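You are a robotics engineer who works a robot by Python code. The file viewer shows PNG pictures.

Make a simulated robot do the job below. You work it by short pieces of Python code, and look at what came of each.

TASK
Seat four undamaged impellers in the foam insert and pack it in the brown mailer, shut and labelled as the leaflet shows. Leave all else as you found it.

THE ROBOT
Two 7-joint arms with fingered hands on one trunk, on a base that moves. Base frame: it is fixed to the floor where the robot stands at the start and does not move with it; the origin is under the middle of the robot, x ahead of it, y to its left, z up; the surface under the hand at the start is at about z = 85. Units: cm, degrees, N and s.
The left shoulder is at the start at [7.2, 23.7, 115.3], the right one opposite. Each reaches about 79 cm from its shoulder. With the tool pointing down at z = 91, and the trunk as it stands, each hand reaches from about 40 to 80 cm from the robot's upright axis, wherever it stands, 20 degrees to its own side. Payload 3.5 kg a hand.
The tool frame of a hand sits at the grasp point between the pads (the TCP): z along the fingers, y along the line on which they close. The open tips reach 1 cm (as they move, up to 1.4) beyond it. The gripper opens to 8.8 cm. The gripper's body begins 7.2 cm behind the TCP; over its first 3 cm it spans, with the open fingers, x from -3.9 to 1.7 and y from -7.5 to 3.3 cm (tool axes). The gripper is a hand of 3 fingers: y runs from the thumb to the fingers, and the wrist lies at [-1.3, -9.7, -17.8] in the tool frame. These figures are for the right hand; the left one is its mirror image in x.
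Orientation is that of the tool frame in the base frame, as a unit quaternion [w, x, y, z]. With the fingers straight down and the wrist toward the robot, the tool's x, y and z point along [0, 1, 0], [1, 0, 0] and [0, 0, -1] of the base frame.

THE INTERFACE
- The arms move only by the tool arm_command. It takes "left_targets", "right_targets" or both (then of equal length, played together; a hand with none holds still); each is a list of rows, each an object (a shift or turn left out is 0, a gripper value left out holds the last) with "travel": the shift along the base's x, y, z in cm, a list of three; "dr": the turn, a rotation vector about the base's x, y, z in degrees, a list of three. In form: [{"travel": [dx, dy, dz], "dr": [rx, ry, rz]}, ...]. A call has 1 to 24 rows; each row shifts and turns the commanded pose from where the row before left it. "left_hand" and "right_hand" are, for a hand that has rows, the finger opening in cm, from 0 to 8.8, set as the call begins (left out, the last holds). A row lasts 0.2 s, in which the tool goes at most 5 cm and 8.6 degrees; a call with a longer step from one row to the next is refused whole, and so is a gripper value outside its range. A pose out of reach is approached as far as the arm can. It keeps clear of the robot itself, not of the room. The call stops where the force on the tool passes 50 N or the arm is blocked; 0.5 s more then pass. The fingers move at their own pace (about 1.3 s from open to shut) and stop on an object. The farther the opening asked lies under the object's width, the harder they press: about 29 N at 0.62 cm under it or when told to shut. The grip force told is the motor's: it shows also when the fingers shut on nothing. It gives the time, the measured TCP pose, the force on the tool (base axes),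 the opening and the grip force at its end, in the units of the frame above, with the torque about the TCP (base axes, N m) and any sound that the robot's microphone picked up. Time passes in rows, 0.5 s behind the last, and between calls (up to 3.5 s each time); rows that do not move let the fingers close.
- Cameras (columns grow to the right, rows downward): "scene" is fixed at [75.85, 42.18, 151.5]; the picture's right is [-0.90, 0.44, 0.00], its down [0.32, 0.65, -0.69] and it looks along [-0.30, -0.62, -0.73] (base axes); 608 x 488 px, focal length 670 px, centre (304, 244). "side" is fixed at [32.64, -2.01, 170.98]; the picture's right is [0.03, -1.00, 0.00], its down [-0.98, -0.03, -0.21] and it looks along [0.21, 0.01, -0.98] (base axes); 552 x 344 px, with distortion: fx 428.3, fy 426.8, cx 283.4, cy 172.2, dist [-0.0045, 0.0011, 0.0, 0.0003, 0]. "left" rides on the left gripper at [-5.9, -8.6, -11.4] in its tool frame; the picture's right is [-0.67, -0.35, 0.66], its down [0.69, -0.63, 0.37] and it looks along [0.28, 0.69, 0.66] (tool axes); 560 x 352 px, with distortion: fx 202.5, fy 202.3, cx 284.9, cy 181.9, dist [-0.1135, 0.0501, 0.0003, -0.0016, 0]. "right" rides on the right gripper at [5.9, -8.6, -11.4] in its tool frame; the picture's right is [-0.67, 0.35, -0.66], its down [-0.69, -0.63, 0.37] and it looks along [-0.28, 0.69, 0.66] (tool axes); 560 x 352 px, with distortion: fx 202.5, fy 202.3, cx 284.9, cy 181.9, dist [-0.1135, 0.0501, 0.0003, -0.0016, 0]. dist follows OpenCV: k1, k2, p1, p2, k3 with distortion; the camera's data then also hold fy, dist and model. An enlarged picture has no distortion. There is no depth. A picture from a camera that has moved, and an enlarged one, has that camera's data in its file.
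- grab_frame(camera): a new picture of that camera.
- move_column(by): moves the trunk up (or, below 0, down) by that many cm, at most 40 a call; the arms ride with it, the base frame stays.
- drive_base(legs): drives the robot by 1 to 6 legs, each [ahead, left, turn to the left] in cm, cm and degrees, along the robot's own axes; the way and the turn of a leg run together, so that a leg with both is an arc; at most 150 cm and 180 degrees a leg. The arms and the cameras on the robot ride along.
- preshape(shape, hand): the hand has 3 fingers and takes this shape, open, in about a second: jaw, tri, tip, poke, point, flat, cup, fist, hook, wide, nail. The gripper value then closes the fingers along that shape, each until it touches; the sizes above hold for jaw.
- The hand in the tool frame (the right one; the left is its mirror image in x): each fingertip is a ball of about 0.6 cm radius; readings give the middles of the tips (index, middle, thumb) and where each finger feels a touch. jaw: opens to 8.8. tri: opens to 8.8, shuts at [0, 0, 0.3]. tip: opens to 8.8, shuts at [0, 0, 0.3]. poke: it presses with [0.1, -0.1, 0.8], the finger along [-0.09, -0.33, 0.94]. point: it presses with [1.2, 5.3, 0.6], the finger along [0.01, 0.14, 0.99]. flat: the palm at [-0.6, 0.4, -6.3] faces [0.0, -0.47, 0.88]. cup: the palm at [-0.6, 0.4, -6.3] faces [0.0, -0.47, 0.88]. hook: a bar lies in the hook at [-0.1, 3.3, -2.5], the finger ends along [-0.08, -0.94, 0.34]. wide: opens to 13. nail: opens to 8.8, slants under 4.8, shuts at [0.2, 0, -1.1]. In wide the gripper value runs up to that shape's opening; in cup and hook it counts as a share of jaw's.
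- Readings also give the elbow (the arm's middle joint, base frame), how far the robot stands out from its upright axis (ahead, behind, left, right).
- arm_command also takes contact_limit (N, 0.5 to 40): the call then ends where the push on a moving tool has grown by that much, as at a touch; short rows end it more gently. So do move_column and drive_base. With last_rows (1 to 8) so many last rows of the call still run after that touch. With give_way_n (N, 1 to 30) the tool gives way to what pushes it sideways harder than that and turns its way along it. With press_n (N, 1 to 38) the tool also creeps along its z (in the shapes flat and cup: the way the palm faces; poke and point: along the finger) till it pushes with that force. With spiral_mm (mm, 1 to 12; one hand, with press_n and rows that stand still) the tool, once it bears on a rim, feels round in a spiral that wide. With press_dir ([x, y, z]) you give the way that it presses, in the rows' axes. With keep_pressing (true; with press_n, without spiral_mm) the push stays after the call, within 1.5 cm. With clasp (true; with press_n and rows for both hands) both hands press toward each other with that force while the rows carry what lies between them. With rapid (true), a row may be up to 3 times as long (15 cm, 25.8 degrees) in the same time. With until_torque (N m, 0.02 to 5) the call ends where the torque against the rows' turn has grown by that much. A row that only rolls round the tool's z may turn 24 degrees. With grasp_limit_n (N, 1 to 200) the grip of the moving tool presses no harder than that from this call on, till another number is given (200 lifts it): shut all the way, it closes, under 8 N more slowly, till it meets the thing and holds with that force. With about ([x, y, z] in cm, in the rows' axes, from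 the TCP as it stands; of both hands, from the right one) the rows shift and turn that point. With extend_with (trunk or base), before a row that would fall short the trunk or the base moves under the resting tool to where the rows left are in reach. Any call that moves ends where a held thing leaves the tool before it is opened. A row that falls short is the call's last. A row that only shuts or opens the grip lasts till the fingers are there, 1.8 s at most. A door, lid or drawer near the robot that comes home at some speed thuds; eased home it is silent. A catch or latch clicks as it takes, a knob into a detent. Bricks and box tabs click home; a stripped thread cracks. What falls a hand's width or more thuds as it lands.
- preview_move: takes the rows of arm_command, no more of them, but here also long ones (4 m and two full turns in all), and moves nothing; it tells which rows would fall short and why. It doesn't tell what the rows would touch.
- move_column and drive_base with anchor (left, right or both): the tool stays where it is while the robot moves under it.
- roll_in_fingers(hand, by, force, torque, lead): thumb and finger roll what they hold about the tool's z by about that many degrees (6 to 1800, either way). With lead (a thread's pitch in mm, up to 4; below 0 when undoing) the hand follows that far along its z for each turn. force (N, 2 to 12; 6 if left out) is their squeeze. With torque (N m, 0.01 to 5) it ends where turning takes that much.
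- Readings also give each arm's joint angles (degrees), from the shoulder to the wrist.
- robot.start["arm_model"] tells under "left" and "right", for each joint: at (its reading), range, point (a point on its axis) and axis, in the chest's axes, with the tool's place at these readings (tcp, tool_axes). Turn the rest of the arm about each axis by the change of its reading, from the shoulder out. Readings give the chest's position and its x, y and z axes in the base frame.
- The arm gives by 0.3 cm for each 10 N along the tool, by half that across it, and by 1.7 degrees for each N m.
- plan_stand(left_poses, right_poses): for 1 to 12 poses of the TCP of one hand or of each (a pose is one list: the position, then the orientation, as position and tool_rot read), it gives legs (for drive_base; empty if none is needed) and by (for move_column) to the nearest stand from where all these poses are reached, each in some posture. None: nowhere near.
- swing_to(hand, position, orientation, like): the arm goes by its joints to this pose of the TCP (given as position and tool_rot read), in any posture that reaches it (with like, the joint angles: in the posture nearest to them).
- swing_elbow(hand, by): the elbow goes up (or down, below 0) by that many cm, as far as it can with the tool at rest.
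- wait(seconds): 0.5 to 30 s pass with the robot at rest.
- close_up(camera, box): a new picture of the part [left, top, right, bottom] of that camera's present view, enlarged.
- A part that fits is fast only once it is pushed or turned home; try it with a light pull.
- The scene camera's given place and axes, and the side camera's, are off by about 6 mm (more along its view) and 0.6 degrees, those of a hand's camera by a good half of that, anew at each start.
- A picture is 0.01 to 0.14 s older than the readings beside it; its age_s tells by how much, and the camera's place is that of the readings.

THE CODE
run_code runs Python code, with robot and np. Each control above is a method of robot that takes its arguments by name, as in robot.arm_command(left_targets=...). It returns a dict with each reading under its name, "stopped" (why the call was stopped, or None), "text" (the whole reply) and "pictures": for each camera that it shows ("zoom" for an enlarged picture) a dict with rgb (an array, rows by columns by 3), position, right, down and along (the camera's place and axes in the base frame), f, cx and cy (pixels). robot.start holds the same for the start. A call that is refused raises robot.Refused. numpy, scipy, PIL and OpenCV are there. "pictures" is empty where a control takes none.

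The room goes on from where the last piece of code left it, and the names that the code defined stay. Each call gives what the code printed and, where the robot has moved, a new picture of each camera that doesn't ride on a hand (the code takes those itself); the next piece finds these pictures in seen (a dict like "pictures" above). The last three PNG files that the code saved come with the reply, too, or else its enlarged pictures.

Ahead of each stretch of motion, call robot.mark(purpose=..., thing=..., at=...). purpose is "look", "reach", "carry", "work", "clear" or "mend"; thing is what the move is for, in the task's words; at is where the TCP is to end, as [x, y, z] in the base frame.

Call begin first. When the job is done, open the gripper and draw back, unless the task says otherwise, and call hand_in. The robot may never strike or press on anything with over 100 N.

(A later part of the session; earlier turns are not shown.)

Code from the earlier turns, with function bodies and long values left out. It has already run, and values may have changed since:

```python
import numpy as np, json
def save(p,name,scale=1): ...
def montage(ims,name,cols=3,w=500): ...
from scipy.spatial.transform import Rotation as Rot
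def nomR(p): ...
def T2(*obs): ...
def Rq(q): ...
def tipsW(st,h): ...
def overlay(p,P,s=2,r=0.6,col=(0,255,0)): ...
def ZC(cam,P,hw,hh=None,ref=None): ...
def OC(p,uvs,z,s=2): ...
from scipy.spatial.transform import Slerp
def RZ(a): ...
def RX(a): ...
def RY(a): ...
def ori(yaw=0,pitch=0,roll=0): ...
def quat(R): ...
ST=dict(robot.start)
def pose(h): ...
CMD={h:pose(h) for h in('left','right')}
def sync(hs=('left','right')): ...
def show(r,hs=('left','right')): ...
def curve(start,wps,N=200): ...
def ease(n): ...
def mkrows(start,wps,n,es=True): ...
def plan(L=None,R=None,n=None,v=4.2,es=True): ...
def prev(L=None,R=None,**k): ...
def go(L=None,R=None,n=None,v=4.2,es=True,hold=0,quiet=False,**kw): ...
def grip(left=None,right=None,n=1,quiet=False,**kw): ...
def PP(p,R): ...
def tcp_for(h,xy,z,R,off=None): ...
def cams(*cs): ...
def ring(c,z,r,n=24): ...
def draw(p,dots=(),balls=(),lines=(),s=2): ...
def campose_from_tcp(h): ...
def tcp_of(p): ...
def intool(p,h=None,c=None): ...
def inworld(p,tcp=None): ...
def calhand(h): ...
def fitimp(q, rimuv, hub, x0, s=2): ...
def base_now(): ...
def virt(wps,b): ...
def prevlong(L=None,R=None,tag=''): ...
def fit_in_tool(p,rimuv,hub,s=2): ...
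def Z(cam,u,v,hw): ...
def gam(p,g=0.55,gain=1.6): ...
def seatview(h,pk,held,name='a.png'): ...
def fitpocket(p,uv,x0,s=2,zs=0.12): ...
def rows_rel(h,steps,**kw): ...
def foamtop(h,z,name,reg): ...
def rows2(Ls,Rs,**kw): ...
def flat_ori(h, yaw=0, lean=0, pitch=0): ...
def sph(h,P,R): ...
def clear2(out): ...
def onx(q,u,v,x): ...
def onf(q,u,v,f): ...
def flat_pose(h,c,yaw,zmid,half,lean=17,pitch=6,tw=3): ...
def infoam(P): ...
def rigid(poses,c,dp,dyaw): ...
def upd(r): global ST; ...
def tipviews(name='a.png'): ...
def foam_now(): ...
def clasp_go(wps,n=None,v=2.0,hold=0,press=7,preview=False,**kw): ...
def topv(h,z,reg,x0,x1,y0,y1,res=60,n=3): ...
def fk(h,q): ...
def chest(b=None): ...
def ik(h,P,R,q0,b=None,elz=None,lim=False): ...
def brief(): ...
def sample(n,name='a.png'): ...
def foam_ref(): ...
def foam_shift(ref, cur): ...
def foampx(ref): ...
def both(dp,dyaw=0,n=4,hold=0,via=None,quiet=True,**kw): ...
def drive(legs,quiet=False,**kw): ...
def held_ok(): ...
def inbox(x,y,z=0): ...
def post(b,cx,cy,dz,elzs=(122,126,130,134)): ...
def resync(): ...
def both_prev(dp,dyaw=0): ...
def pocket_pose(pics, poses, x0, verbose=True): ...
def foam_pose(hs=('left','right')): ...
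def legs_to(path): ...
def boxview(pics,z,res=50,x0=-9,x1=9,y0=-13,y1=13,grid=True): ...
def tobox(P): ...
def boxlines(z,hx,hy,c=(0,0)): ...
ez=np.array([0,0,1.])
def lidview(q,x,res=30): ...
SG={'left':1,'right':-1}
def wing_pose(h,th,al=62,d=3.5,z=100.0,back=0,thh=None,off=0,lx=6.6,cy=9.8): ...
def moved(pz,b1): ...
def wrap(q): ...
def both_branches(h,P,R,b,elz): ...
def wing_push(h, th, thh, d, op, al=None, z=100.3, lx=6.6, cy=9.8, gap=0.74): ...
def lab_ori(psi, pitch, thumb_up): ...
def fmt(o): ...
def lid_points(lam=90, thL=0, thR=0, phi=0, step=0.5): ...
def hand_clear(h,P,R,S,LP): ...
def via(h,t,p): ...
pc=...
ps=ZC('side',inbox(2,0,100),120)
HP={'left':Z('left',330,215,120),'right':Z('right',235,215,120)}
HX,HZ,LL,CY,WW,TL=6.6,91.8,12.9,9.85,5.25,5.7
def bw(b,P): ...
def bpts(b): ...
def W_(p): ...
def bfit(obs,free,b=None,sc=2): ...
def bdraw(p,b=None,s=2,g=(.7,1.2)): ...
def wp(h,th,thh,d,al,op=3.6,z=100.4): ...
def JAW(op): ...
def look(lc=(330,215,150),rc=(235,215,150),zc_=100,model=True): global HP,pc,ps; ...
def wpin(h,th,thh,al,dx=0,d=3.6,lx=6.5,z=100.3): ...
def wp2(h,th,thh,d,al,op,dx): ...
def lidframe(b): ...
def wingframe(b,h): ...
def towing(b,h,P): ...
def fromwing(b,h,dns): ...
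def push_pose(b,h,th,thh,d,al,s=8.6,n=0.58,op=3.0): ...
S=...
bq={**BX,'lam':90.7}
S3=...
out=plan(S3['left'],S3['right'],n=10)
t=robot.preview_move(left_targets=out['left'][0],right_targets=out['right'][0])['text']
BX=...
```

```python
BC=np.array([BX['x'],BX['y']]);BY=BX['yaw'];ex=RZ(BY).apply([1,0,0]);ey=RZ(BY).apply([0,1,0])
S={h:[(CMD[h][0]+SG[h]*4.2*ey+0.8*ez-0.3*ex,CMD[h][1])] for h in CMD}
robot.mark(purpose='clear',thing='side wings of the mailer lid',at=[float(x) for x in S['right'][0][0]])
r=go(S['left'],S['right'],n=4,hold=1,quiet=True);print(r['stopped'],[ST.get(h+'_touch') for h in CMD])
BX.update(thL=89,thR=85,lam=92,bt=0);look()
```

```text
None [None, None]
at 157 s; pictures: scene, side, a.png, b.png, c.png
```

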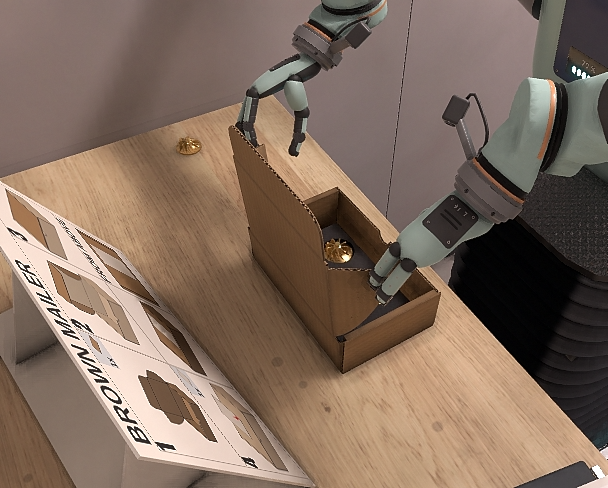

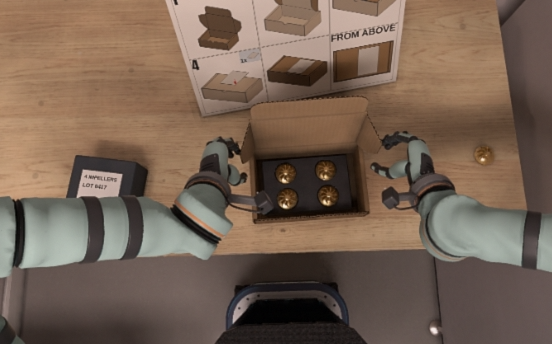

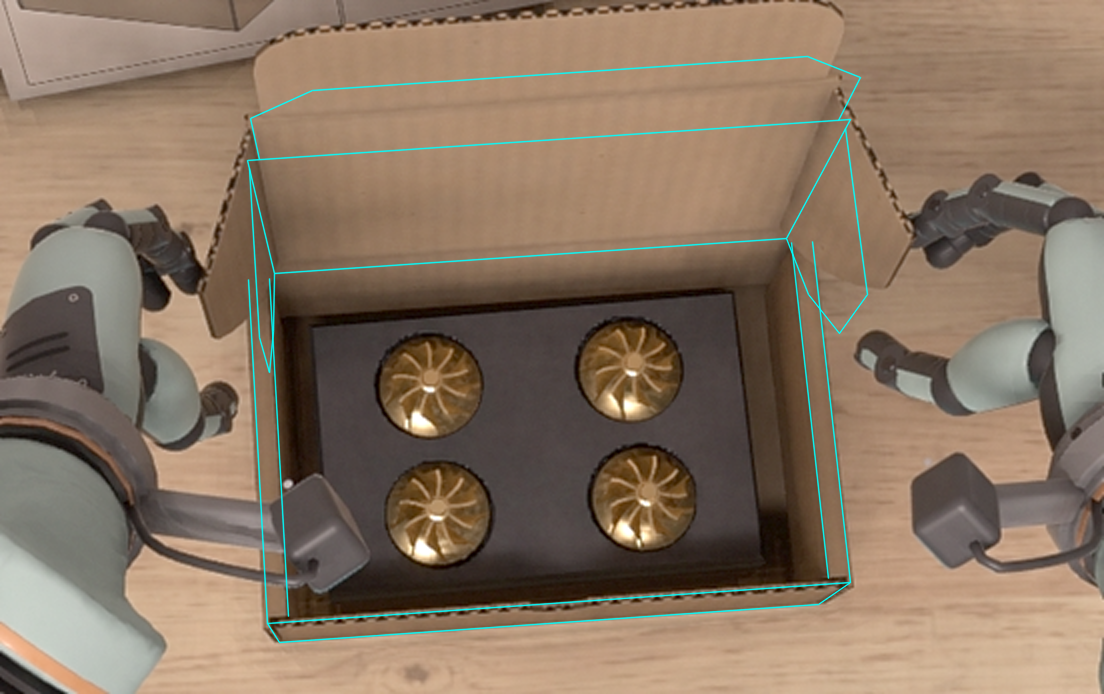

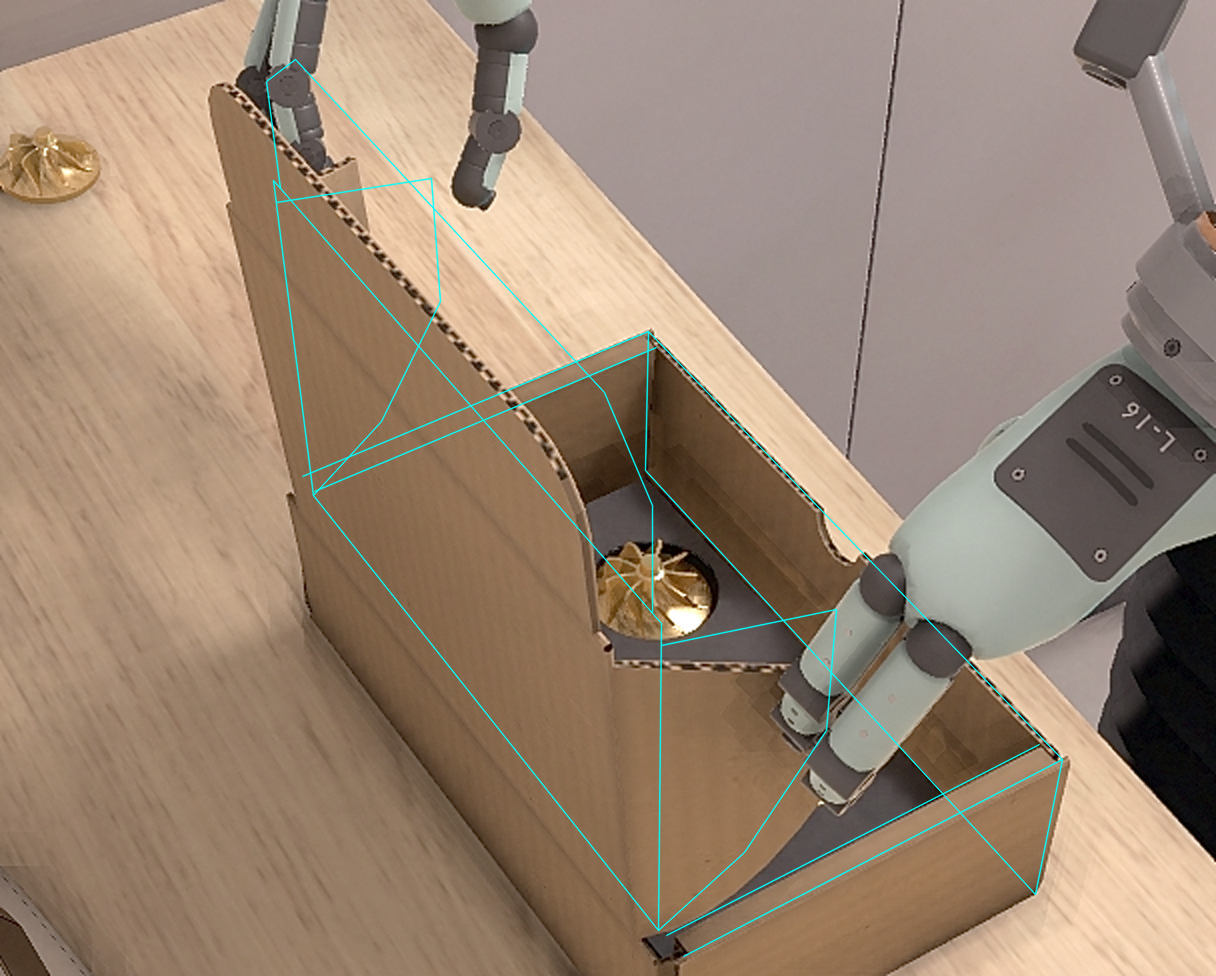

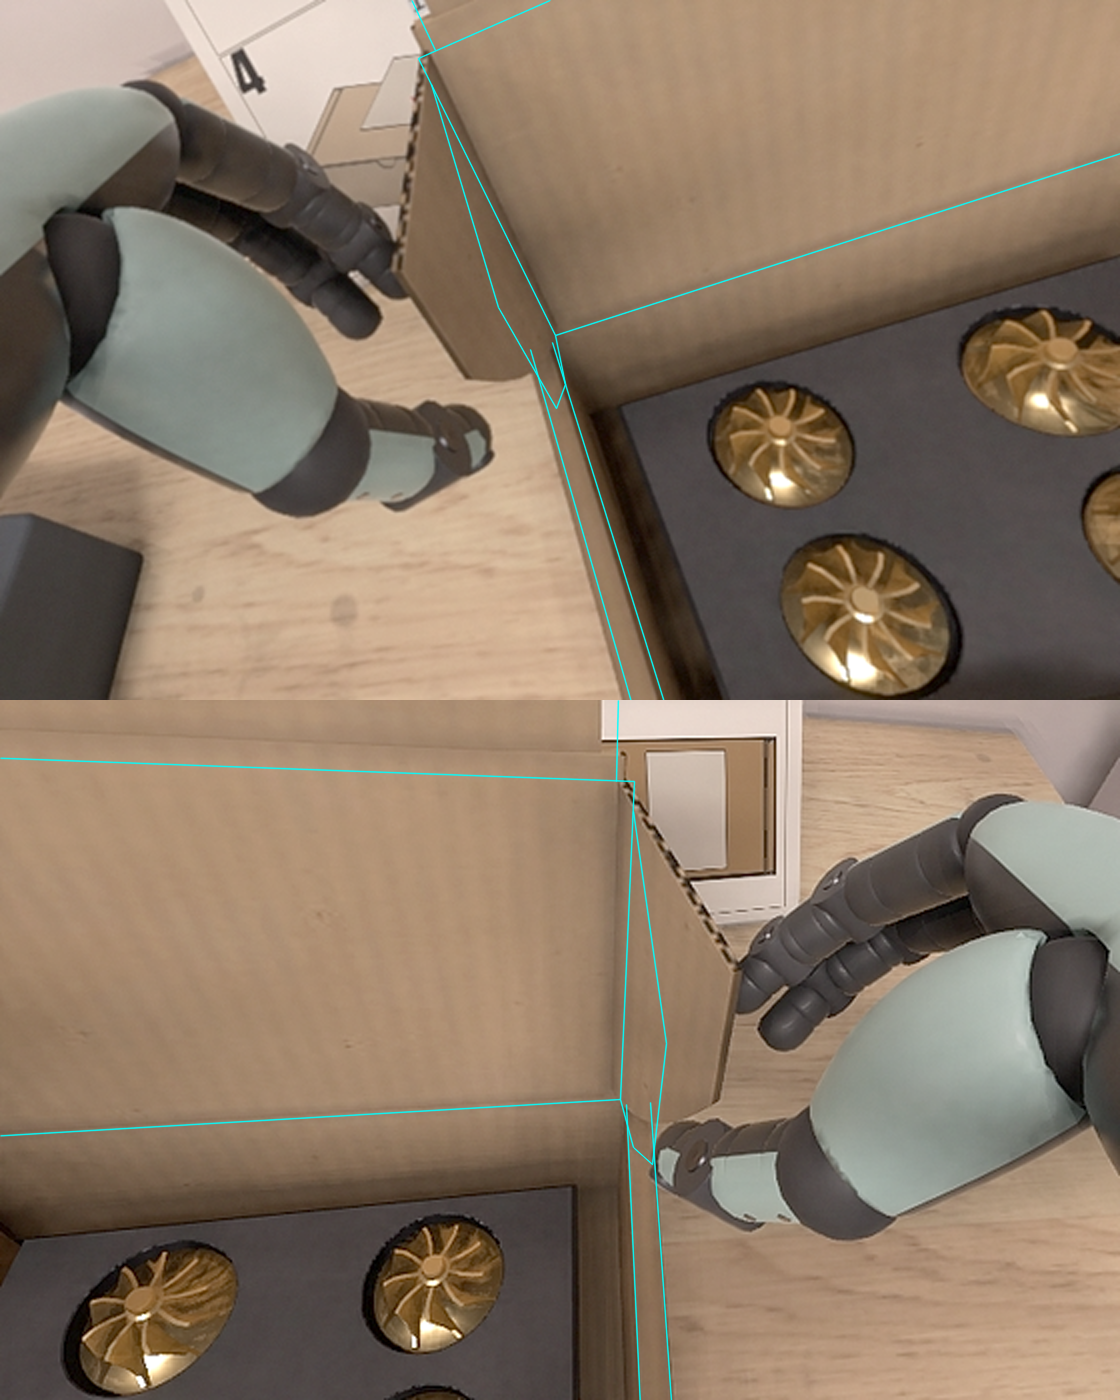

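```python
BX=bfit([(ps,dict(FR=(851,581),FL=(268,624),lidL=(246,116),lidR=(841,77),tipL=(199,289),lowL=(215,336),tipR=(915,236),lowR=(884,288))),(pc,dict(FL=(1064,759),FR=(651,332),FbL=(1040,893),lidL=(604,645),lidR=(229,203),tipR=(354,160),BL=(683,955))),(HP['left'],dict(rootL=(427,55),lidL=(413,26),tipL=(395,270),lowL=(470,379))),(HP['right'],dict(lidR=(624,54),rootR=(625,84),tipR=(739,266),lowR=(717,401)))],['x','y','yaw','lam','thL','thR','bt'],{**BX,'lam':98,'thL':70,'thR':70})
for h in CMD: print(h,[np.round(towing(BX,h,t),2) for t in tipsW(ST,h)])
a=ZC('scene',bw(BX,[6.5,10.5,89]),40);b=ZC('scene',bw(BX,[6.5,-10.5,89]),40)
montage([gam(a,.7,1.3),gam(b,.7,1.3)],'a.png',2,600)
```

```text
{'x': 47.84, 'y': -6.13, 'yaw': 5.52, 'lam': 95.89, 'thL': 68.02, 'thR': 65.17, 'phi': 0, 'bt': 5.63} [0.1  0.05 0.09 0.1  0.03 0.09 0.08 0.03 0.02 0.04 0.11 0.18 0.09 0.13 0.05 0.12 0.07 0.08 0.04 0.19 0.15 0.02 0.04]
left [array([4.72, 0.57, 9.12]), array([5.48, 1.69, 8.6 ]), array([ 8.41, -1.59,  8.72])]
right [array([4.78, 0.69, 8.86]), array([5.75, 1.32, 8.06]), array([ 7.59, -2.58,  8.25])]
at 157 s; pictures: a.png
```

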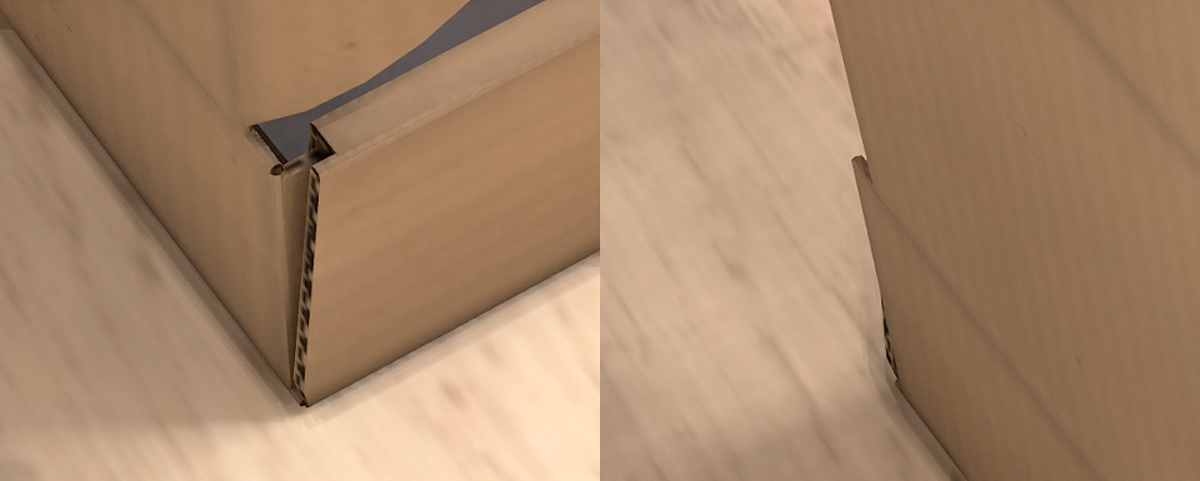

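```python
BC=np.array([BX['x'],BX['y']]);BY=BX['yaw'];ex=RZ(BY).apply([1,0,0]);ey=RZ(BY).apply([0,1,0])
def tuckframe(b,phi=None):
    H,a_,nin=lidframe(b);p=np.radians(b['phi'] if phi is None else phi);Rb=RZ(b['yaw'])
    return bw(b,H+LL*a_),Rb.apply(a_*np.cos(p)+nin*np.sin(p)),Rb.apply(-nin*np.cos(p)+a_*np.sin(p)),Rb.apply([0,1.,0])
def tuck_pose(b,h,phi,phh,al,d=4.4,y=0,back=0):
    C,t,m,Y=tuckframe(b,phi);_,t2,m2,_=tuckframe(b,phh);a=np.radians(al);tz=-t2*np.cos(a)-SG[h]*Y*np.sin(a)
    return C+d*t+y*Y-(0.3+back)*tz,Rot.from_matrix(np.stack([np.cross(m2,tz),m2,tz],1))
bn={**BX,'lam':92,'bt':4}
for h in('right','left'):
  for al in(0,20,40):
    Wt=[tuck_pose(BX,h,0,0,al,y=2*SG[h],back=4),tuck_pose(BX,h,0,0,al,y=2*SG[h]),tuck_pose(bn,h,30,30,al,y=2*SG[h]),tuck_pose(bn,h,60,55,al,y=2*SG[h]),tuck_pose(bn,h,95,68,al,y=2*SG[h])]
    oth='left' if h=='right' else 'right';Wo=[(CMD[oth][0]+SG[oth]*5*ey,CMD[oth][1])]
    prevlong(*((Wo,Wt) if h=='right' else (Wt,Wo)),f'{h} {al}')
    q=np.array(ST[h+'_joint angles']);row=[]
    for w in Wt:
        q,e,pts=ik(h,*w,q,elz=122);row.append([int(x) for x in q[3:]])
    print('    ',row,np.round(pts[3]))
```

```text
right 0 right hand would fall short: row 4, 5 (row 4: joint 3, 5 at its end (1 is at the shoulder); short by 1.8 cm and 18.0 degrees; another posture of the arm reaches the last pose; with extend_with the robot looks for a place from which the rows are in reach)
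     [[92, -149, 118, -156], [97, -142, 108, -146], [130, -181, 111, -119], [138, -232, 137, -116], [134, -283, 179, -142]] [ 41. -31. 122.]
right 20 right hand would fall short: row 3, 4, 5 (row 3: joint 5 at its end (1 is at the shoulder); short by 0.6 cm and 5.0 degrees; another posture of the arm reaches the last pose; with extend_with the robot looks for a place from which the rows are in reach)
     [[99, -124, 89, -135], [103, -123, 81, -127], [134, -173, 78, -94], [141, -227, 101, -83], [135, -259, 128, -87]] [ 40. -37. 122.]
right 40 every row is in reach
     [[105, -103, 57, -121], [107, -108, 52, -112], [132, -181, 46, -62], [136, -239, 74, -48], [130, -267, 102, -54]] [ 38. -41. 122.]
left 0 every row is in reach
     [[80, 109, -126, 115], [85, 106, -115, 114], [115, 81, -128, 147], [122, 80, -157, 186], [117, 110, -179, 234]] [ 37.  12. 126.]
left 20 every row is in reach
     [[94, 103, -97, 113], [96, 98, -89, 114], [124, 60, -99, 145], [130, 40, -124, 171], [125, 48, -149, 200]] [ 39.  21. 122.]
left 40 every row is in reach
     [[105, 93, -65, 113], [105, 86, -60, 119], [128, 33, -72, 153], [131, 8, -98, 175], [125, 8, -122, 194]] [ 38.  26. 122.]
at 157 s; pictures: scene, side
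```

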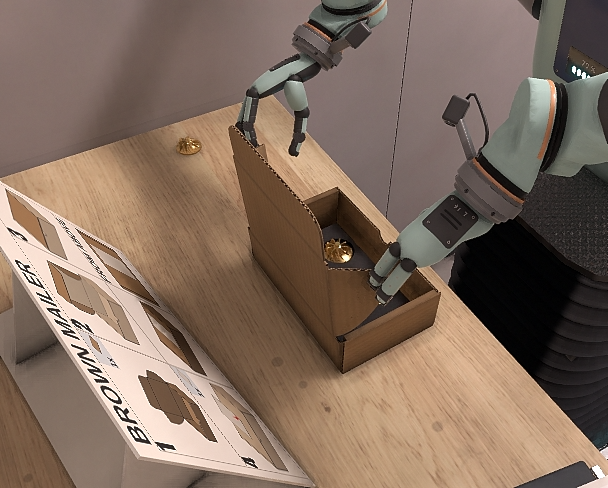

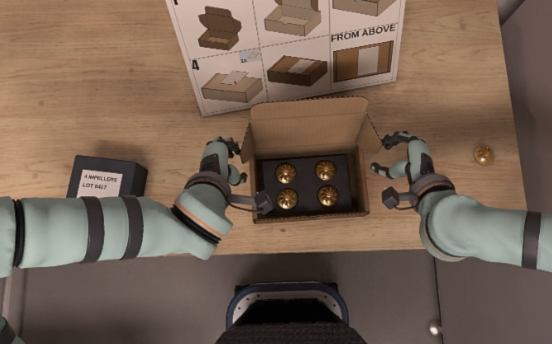

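```python
def box_points(b,step=0.5,parts='lwtb'):
    H,a,nin=lidframe(b);Y=np.array([0,1.,0]);P=[]
    if 'l' in parts:
        for s in np.arange(0,LL+.01,step):
            for y in np.linspace(-CY,CY,40): P.append(H+s*a+y*Y)
    if 'w' in parts:
        for sg,th in((1,b['thL']),(-1,b['thR'])):
            u=sg*Y*np.cos(np.radians(th))+nin*np.sin(np.radians(th))
            for w in np.arange(0.25,5.3,step):
                for s in np.linspace(0.2+5.2*(w/5.25)**1.8,12.1-0.352*w,22): P.append(H+s*a+CY*sg*Y+w*u)
    if 't' in parts:
        t=a*np.cos(np.radians(b['phi']))+nin*np.sin(np.radians(b['phi']))
        for w in np.arange(0.2,5.75,step):
            hw=9.45-(2-np.sqrt(max(0,4-(w-3.7)**2)) if w>3.7 else 0)
            for y in np.linspace(-hw,hw,38): P.append(H+LL*a+w*t+y*Y)
    if 'b' in parts:
        for z in(91.55,90,88):
            for y in np.linspace(-10.7,10.7,43): P.append([-6.7,y,z])
            for x in np.linspace(-6.7,6.4,27):
                for y in(-10.7,-10.2,10.2,10.7): P.append([x,y,z])
    return bw(b,np.array(P))
def hclear(h,P,R,S,LP):
    S=S.copy()
    if h=='left': S[:,0]*=-1
    d=np.linalg.norm((P+R.apply(S[:,:3]))[:,None]-LP[None],axis=2).min(1)-S[:,3]-0.14
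    return round(float(d.min()),1),int(d.argmin())
def wedge_ori(b,h,al,p,thh=0): return RZ(b['yaw'])*RY(-p)*RZ(-BY)*wing_pose(h,thh,al)[1]
def wedge_pose(b,h,lam,s,lat,al=38,p=12,op=3.2,n=0.58,thh=0):
    # index tip behind the lid at height s along it, lat = thumb's distance outside the wing crease
    bb={**b,'lam':lam};H,a,nin=lidframe(bb);Rb=RZ(b['yaw']);R=wedge_ori(b,h,al,p,thh);sg=SG[h]
    T=R.apply([[-sg*.5,op/2+.6,.33],[sg*.92,op/2+.6,.33],[0,-op/2-.6,.28]]);a,nin,Y=Rb.apply(a),Rb.apply(nin),Rb.apply([0,sg*1.,0])
    P=bw(b,H)+a*(s-T[0]@a)-nin*(n-min(T[0]@-nin,T[1]@-nin))+Y*(CY+lat-T[2]@Y)
    return P,R
ALT=22
preT=tuck_pose(BX,'left',0,0,ALT,y=2,back=3.6);gT=tuck_pose(BX,'left',0,0,ALT,y=2)
sl=Slerp([0,1],Rot.concatenate([CMD['left'][1],preT[1]]))
WL=[(inbox(3.2,13.6,106.5),sl(.3)),(inbox(7,10.5,112.8),sl(.7)),preT,gT]
WR=[wedge_pose(BX,'right',92,10.6,5.0,op=3.9,n=1.2)]
out=plan(WL,WR);LP=box_points(BX)
for h in CMD: print(h,[hclear(h,out[h][2][i],out[h][3][i],JAW(3.4),LP) for i in range(len(out[h][2]))])
print(clear2(out));t=robot.preview_move(left_targets=out['left'][0],right_targets=out['right'][0])['text'];print(t[:200])
print(tobox(WR[0][0]),tobox(CMD['right'][0]))
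```

```text
left [(0.2, 0), (0.5, 0), (2.1, 0), (4.0, 0), (2.8, 0), (2.4, 0), (1.8, 1), (2.2, 1), (1.6, 5), (1.6, 1)]
right [(-0.0, 0), (0.1, 0), (0.5, 0), (1.1, 0), (1.1, 5), (0.8, 5), (1.0, 5), (1.5, 5), (2.0, 5), (2.2, 5)]
[12.2 13.1 15.5 18.1 20.2 21.2 20.  18.8 16.9 16.3]
every row is in reach
left fingertips at the last pose, as now bent (base frame): [[58.8, -3.6, 108.7], [58.6, -2.2, 108.2], [54.5, -3.5, 109.1]]
right fingertips at the last pose, as now bent (base f
[  6.32 -15.02 101.59] [  1.83 -11.84 101.07]
at 157 s; pictures: scene, side
```

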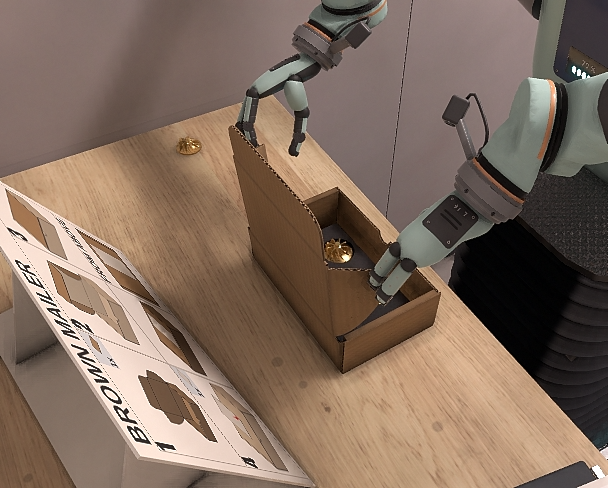

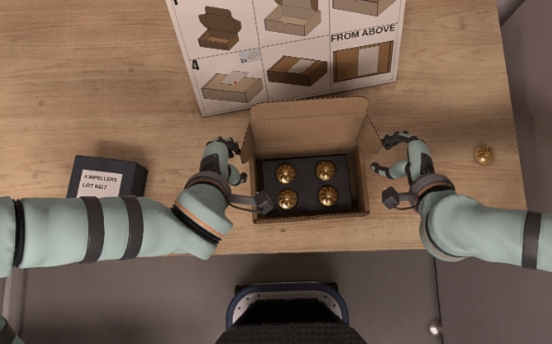

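```python
sr=Slerp([0,1],Rot.concatenate([CMD['right'][1],WR[0][1]]))
WR2=[(inbox(3.6,-14.6,101.4),sr(.5)),WR[0]]
robot.mark(purpose='reach',thing='tuck flap of the mailer lid',at=[float(x) for x in gT[0]])
r=go(WL,WR2,n=12,quiet=True,left_hand=3.4,right_hand=3.9);print(r['stopped'],[ST.get(h+'_touch') for h in CMD],ST['left_wrist_force'])
C,t,m,Y=tuckframe(BX);print([np.round([(p-C)@t,(p-C)@m,(p-C)@Y],2) for p in tipsW(ST,'left')])
if not r['stopped'] and not ST.get('left_touch'):
    r=grip(0,None,grasp_limit_n=12)
look()
```

```text
stopped in row 12 (right hand): the arm was blocked; the commanded pose is now the measured one [None, None] [-0.3, -0.2, 0.8]
[array([6.88, 2.55, 2.58]), array([6.28, 2.48, 4.02]), array([ 6.8 , -2.13,  3.07])]
at 160 s; pictures: scene, side, a.png, b.png, c.png
```

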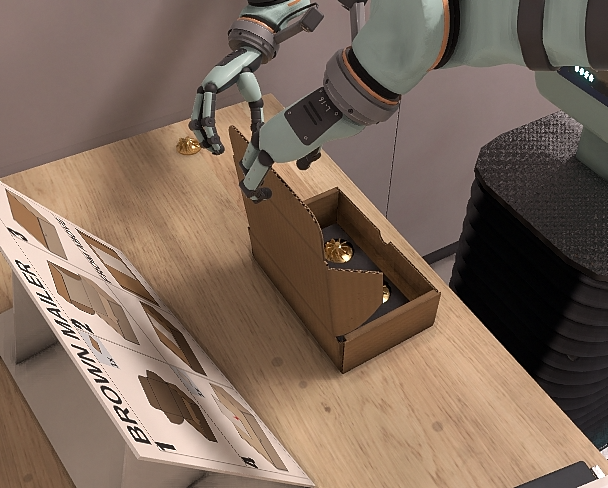

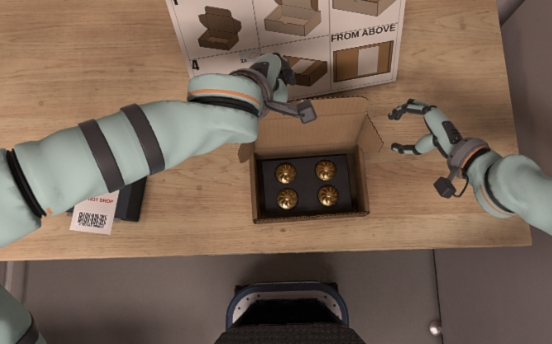

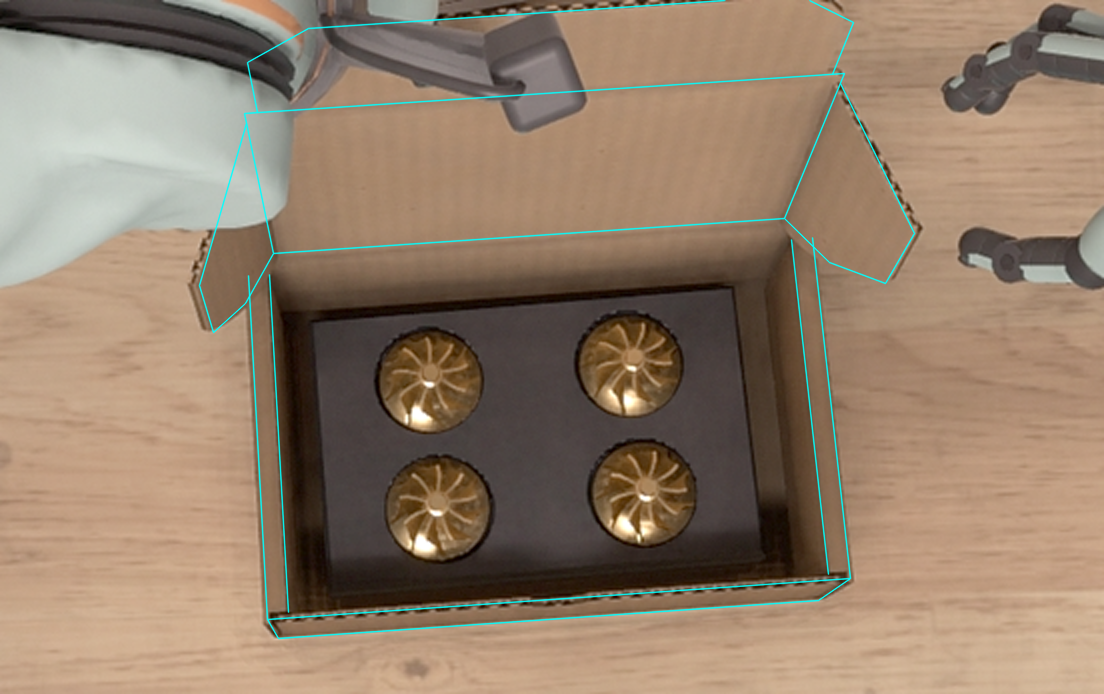

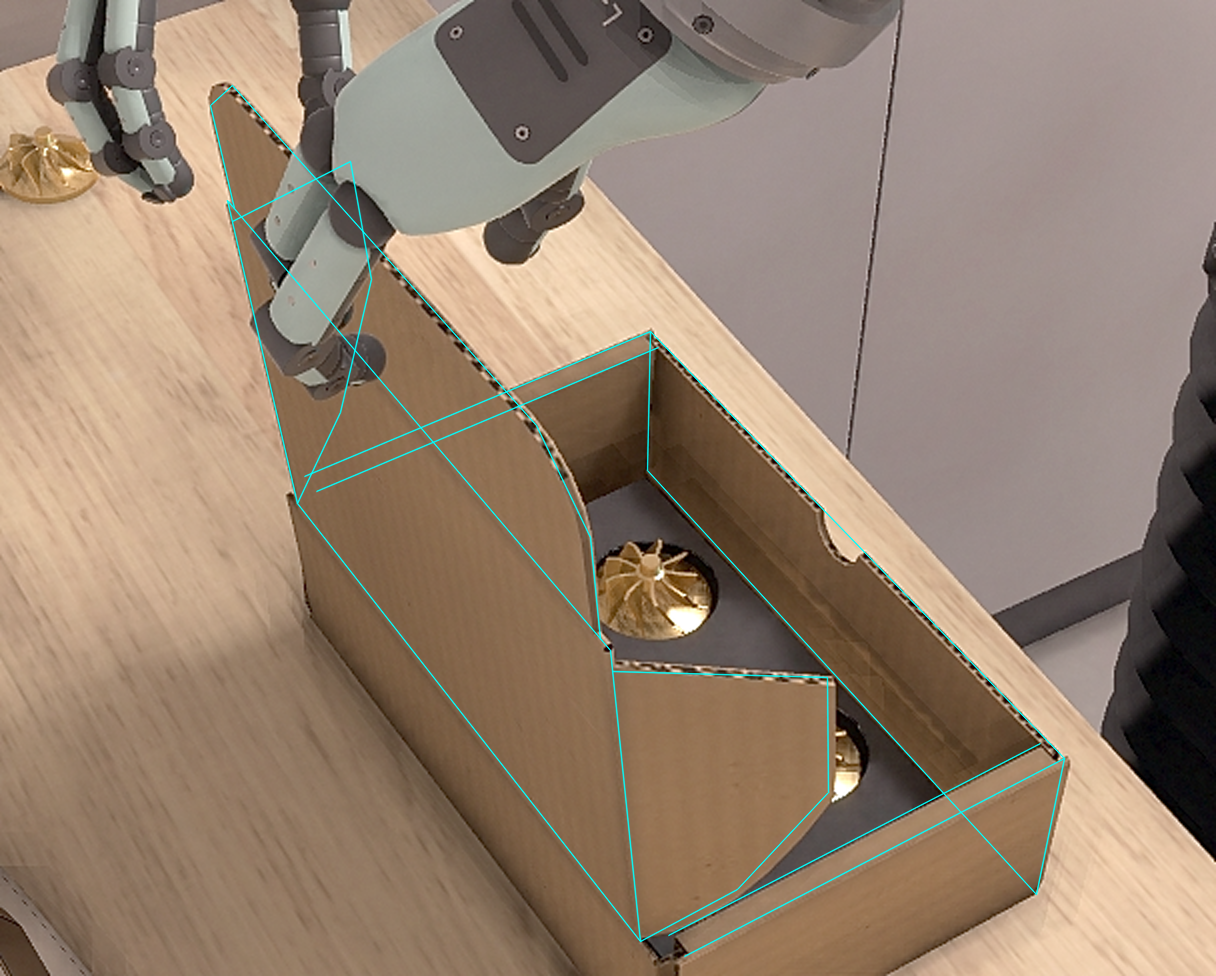

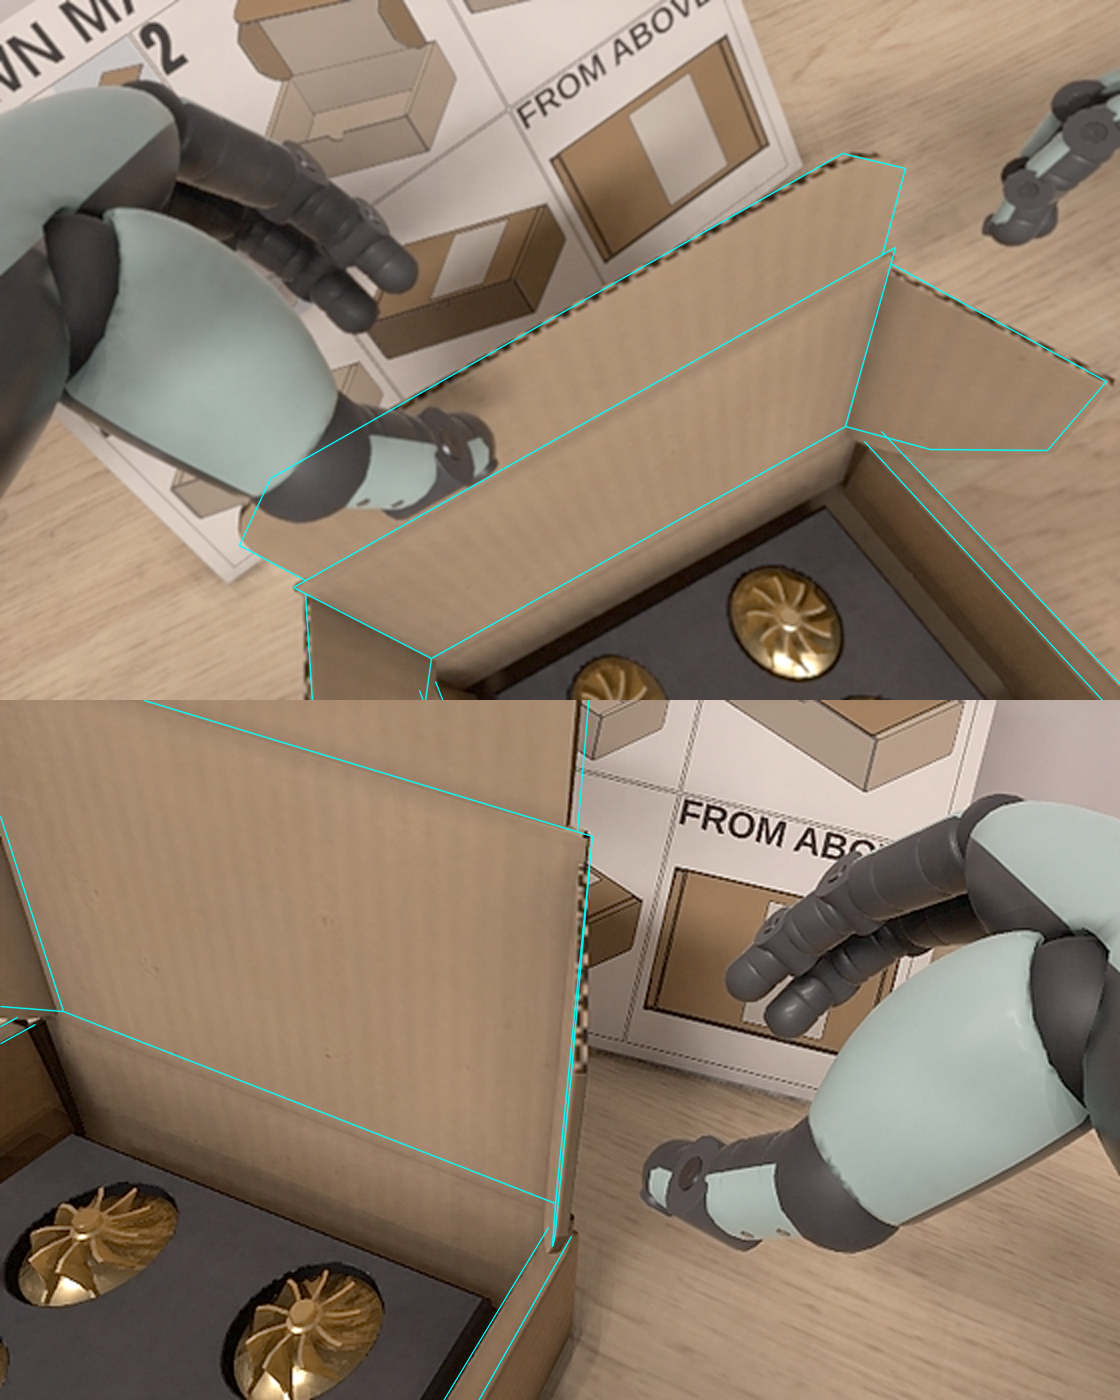

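```python
show(ST)
print(ST['text'])
print(CMD['right'][0]-WR[0][0])
q=np.array(ST['right_joint angles']);C_,A_=chest();print(A_.apply(fk('right',q)[2])+C_)
p=robot.grab_frame(camera='scene')['pictures']['scene'];save(gam(p,.7,1.2),'a.png',2)
```

```text
t 159.8 stopped: stopped in row 12 (right hand): the arm was blocked; the commanded pose is now the measured one
  left [ 56.95  -2.02 111.45] err [0. 0. 0.] [0. 0. 0.] F [-0.3, -0.2, 0.8] T [-0.01, 0.0, -0.01] open 3.26 grip 0.1
  right [ 55.05 -20.28 101.6 ] err [0. 0. 0.] [0. 0. 0.] F [-0.3, 0.0, -0.4] T [-0.02, 0.0, 0.01] open 3.69 grip 0.1
    left_fingertips: [[-0.53, 2.36, 0.41], [1.03, 2.3, 0.42], [-0.03, -2.31, 0.28]]
    left_joint angles: [132.6, 46.9, -108.2, 97.1, 111.1, -52.1, 104.3]
    left_elbow: [31.68, 27.47, 135.95]
    right_fingertips: [[0.41, 2.45, 0.29], [-0.86, 2.56, 0.33], [0.07, -2.56, 0.3]]
    right_joint angles: [103.5, 89.6, -109.4, 124.0, -156.9, 17.2, -64.9]
    right_elbow: [26.04, -51.95, 124.92]
    left joints allow a turn about the tool's z of: [140.0, -70.0]
    right joints allow a turn about the tool's z of: [340.0, -190.0]
    the right forearm leant on something, up to 25 N
    robot x, y, heading: [2.76, -3.64, 2.9]
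    chest position: [4.38, -3.54, 115.29]
    stops so far: 3
    stopped in row 12 (right hand): the arm was blocked; the commanded pose is now the measured one
time: 159.8
left_position: [56.95, -2.02, 111.45]
left_tool_rot: [0.11, 0.649, 0.734, -0.166]
left_wrist_force: [-0.3, -0.2, 0.8]
left_ft_torque: [-0.01, 0.0, -0.01]
left_opening: 3.26
left_grip_force: 0.1
left_shape: jaw
left_fingertips: [[-0.53, 2.36, 0.41], [1.03, 2.3, 0.42], [-0.03, -2.31, 0.28]]
left_joint angles: [132.6, 46.9, -108.2, 97.1, 111.1, -52.1, 104.3]
left_elbow: [31.68, 27.47, 135.95]
right_position: [55.05, -20.28, 101.6]
right_tool_rot: [-0.174, 0.628, 0.704, 0.284]
right_wrist_force: [-0.3, 0.0, -0.4]
right_ft_torque: [-0.02, 0.0, 0.01]
right_opening: 3.69
right_grip_force: 0.1
right_shape: jaw
right_fingertips: [[0.41, 2.45, 0.29], [-0.86, 2.56, 0.33], [0.07, -2.56, 0.3]]
right_joint angles: [103.5, 89.6, -109.4, 124.0, -156.9, 17.2, -64.9]
right_elbow: [26.04, -51.95, 124.92]
left joints allow a turn about the tool's z of: [140.0, -70.0]
right joints allow a turn about the tool's z of: [340.0, -190.0]
the right forearm leant on something, up to 25 N
trunk travel left (down, up): [-23.0, 22.5]
robot x, y, heading: [2.76, -3.64, 2.9]
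stands out: [59.4, 26.5, 37.0, 56.9]
chest position: [4.38, -3.54, 115.29]
chest axes: [[0.9892, 0.053, -0.137], [-0.0538, 0.9986, -0.0021], [0.1367, 0.0094, 0.9906]]
stops so far: 3
stopped in row 12 (right hand): the arm was blocked; the commanded pose is now the measured one
[-0.52  0.2   0.01]
[[  8.92 -20.61 114.92]
 [ 11.48 -26.49 116.99]
 [ 14.96 -34.34 119.78]
 [ 25.69 -51.85 125.37]
 [ 32.95 -46.85 121.59]
 [ 43.31 -32.76 113.11]
 [ 47.06 -29.87 110.3 ]]
at 160 s; pictures: a.png
```

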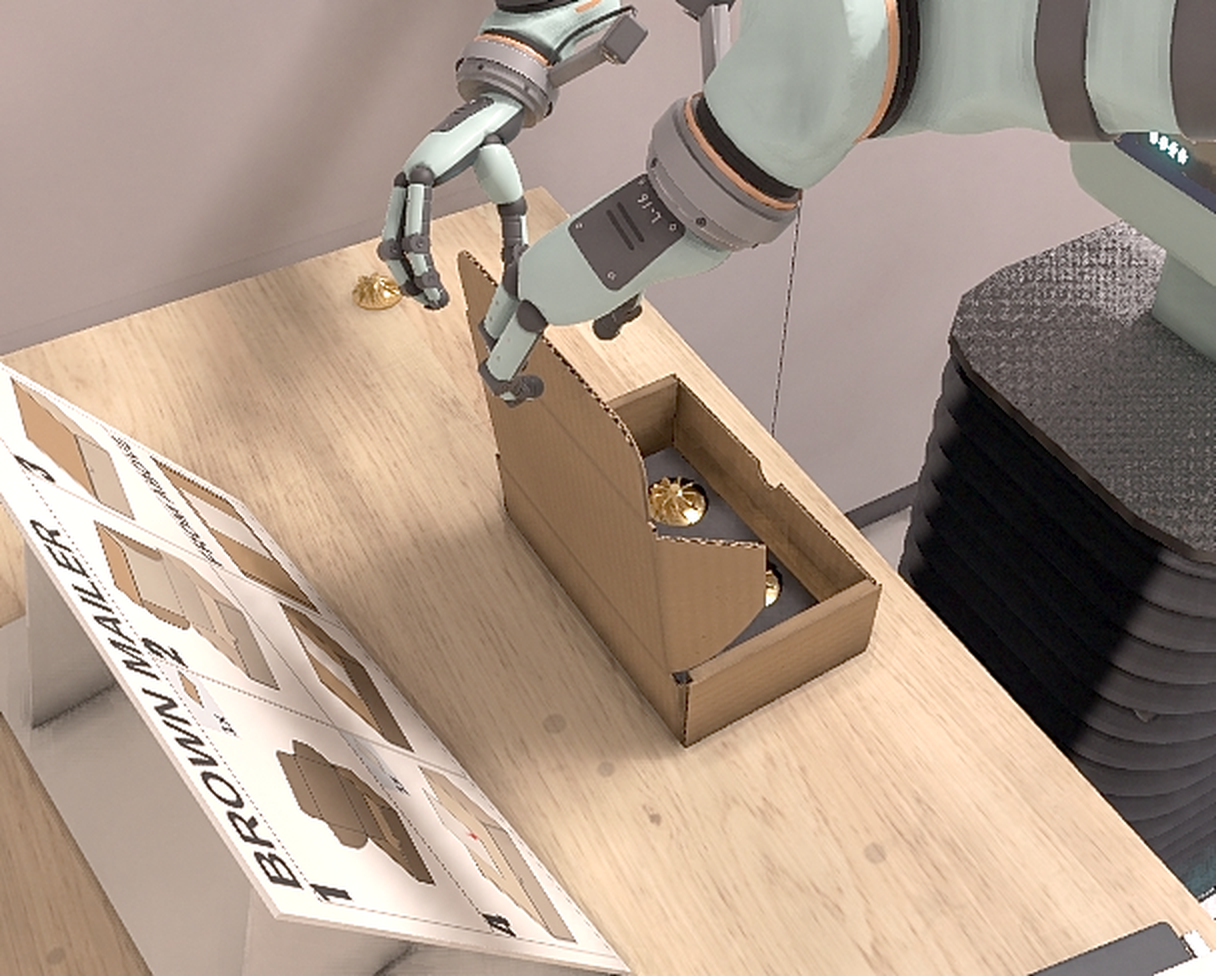

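```python
q0=np.array(ST['right_joint angles'])
tests={'now':CMD['right'],'a26 out':wedge_pose(BX,'right',92,10.6,3.2,al=26,p=8,op=3.9,n=1.2),'a26 in':wedge_pose(BX,'right',90,10.5,-1.1,al=26,p=8),'a26 60':wedge_pose(BX,'right',60,8.6,-1.1,al=26,p=8),'a26 36':wedge_pose(BX,'right',36,7,-1.1,al=26,p=8)}
for k,w in tests.items():
    row=[]
    for elz in(125,129,133):
        q,e,pts=ik('right',*w,q0,elz=elz);row.append(([int(x) for x in q[[2,4,5,6]]],round(float(pts[3][1]),1)))
    print(k,row)
```

```text
now [([-107, -154, 17, -67], -51.8), ([-132, -190, 14, -25], -49.6), ([-150, -226, 20, 13], -46.2)]
a26 out [([-98, -135, 35, -97], -50.4), ([-120, -142, 26, -81], -48.5), ([-139, -159, 19, -54], -45.5)]
a26 in [([-96, -143, 42, -88], -48.5), ([-115, -148, 34, -74], -46.6), ([-132, -159, 27, -53], -43.6)]
a26 60 [([-103, -158, 44, -76], -49.2), ([-122, -166, 39, -61], -47.0), ([-138, -178, 35, -41], -43.7)]
a26 36 [([-112, -172, 45, -65], -48.6), ([-129, -181, 42, -48], -45.8), ([-144, -194, 41, -28], -41.7)]
at 160 s; pictures: none, as the robot has not moved
```

```python
def stageA(b,h,al=35,p=8):
    return [wedge_pose(b,h,92,10.6,3.2,al,p,op=3.9,n=1.1),wedge_pose(b,h,92,10.6,-1.1,al,p,op=3.9,n=1.0),wedge_pose(b,h,75,9.6,-1.0,al,p),wedge_pose(b,h,55,8.2,-0.7,al,p),wedge_pose(b,h,37,6.9,-0.4,al,p)]
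for dy in(5,7):
    Bn=base_now()+[0,dy,0]
    for al,ph in((22,62),(12,62)):
        Wt=[tuck_pose(BX,'left',0,0,al,y=2),tuck_pose(bn,'left',30,30,al,y=2),tuck_pose(bn,'left',60,52,al,y=2),tuck_pose(bn,'left',95,ph,al,y=2)]
        prevlong(virt(Wt,Bn),virt([CMD['right']],Bn),f'tuck dy{dy} al{al}')
    prevlong(virt(stageA(BX,'left'),Bn),virt(stageA(BX,'right'),Bn),f'A dy{dy}')
    for elz in(122,126):
        q=q0.copy();row=[]
        for w in [CMD['right']]+stageA(BX,'right'):
            q,e,pts=ik('right',*w,q,Bn,elz=elz);row.append(([int(x) for x in q[[4,5]]],round(float(pts[3][1]),1)))
        print('   ',elz,row)
for h in CMD:
    print(h,[hclear(h,*w,JAW(3.2)[[2,3,4,6,7,8,9,10,11]],box_points({**BX,'lam':l,'phi':53,'thL':112,'thR':112},parts='ltb')) for w,l in zip(stageA(BX,h),(92,92,75,55,37))])
```

```text
tuck dy5 al22 every row is in reach
tuck dy5 al12 every row is in reach
A dy5 every row is in reach
    122 [([-113, 15], -49.4), ([-107, 21], -48.8), ([-127, 26], -47.5), ([-137, 26], -48.4), ([-151, 24], -48.8), ([-165, 23], -48.7)]
    126 [([-140, 6], -47.9), ([-111, 11], -47.3), ([-137, 18], -46.0), ([-151, 19], -46.9), ([-172, 20], -47.1), ([-191, 21], -46.8)]
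tuck dy7 al22 every row is in reach
tuck dy7 al12 every row is in reach
A dy7 every row is in reach
    122 [([-97, 13], -47.8), ([-97, 20], -47.3), ([-119, 24], -46.2), ([-129, 23], -47.1), ([-143, 20], -47.5), ([-160, 18], -47.4)]
    126 [([-98, 3], -46.4), ([-91, 10], -45.8), ([-129, 15], -44.8), ([-145, 15], -45.6), ([-169, 15], -45.9), ([-192, 17], -45.6)]
left [(3.4, 0), (0.8, 0), (1.3, 4), (1.0, 4), (0.6, 3)]
right [(3.4, 0), (0.8, 0), (1.3, 4), (1.0, 4), (0.6, 3)]
at 160 s; pictures: scene, side
```

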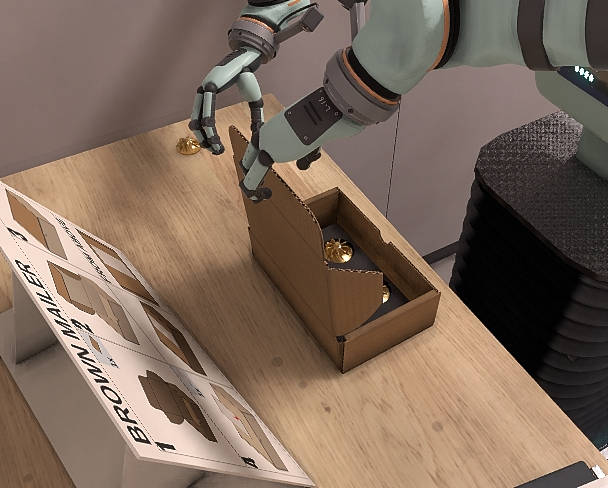

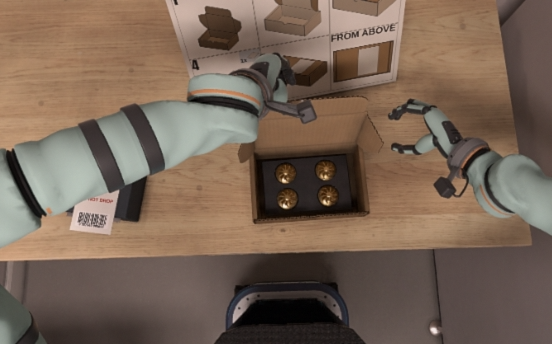

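```python
robot.mark(purpose='mend',thing='right elbow away from the partition',at=[float(x) for x in CMD['right'][0]])
r=upd(robot.drive_base(legs=legs_to([((3.0,3.4),2.9)]),anchor='both'));show(r);print(ST['stands out'])
resync()
C,t,m,Y=tuckframe(BX);print([np.round([(p-C)@t,(p-C)@m,(p-C)@Y],2) for p in tipsW(ST,'left')])
```

```text
t 161.9 stopped: None
  left [ 56.93  -2.29 111.55] err [-0.02 -0.27  0.1 ] [0.49 0.04 0.06] F [-0.3, 0.0, 0.9] T [0.02, 0.0, 0.02] open 3.26 grip 0.0
  right [ 54.9  -20.39 101.47] err [-0.15 -0.11 -0.13] [ 0.21 -0.    0.02] F [0.4, 0.2, -0.8] T [0.02, 0.02, 0.02] open 3.69 grip 0.1
    left_fingertips: [[-0.53, 2.36, 0.41], [1.03, 2.3, 0.42], [-0.03, -2.31, 0.28]]
    left_joint angles: [133.6, 35.3, -106.1, 88.9, 113.4, -54.4, 109.0]
    left_elbow: [33.41, 28.88, 135.99]
    right_fingertips: [[0.41, 2.45, 0.29], [-0.86, 2.56, 0.33], [0.07, -2.56, 0.3]]
    right_joint angles: [120.0, 96.5, -132.3, 119.3, -143.3, 1.2, -74.1]
    right_elbow: [22.03, -46.12, 127.1]
    the right forearm leant on something, up to 13 N
    robot x, y, heading: [3.79, 3.38, 3.4]
    chest position: [4.55, 3.09, 115.33]
    stops so far: 3
[58.7, 26.5, 30.4, 58.3]
resync left [-0.08 -0.23  0.06]
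resync right [-0.07 -0.15 -0.1 ]
[array([6.97, 2.49, 2.32]), array([6.38, 2.42, 3.77]), array([ 6.9 , -2.18,  2.8 ])]
at 162 s; pictures: scene, side
```

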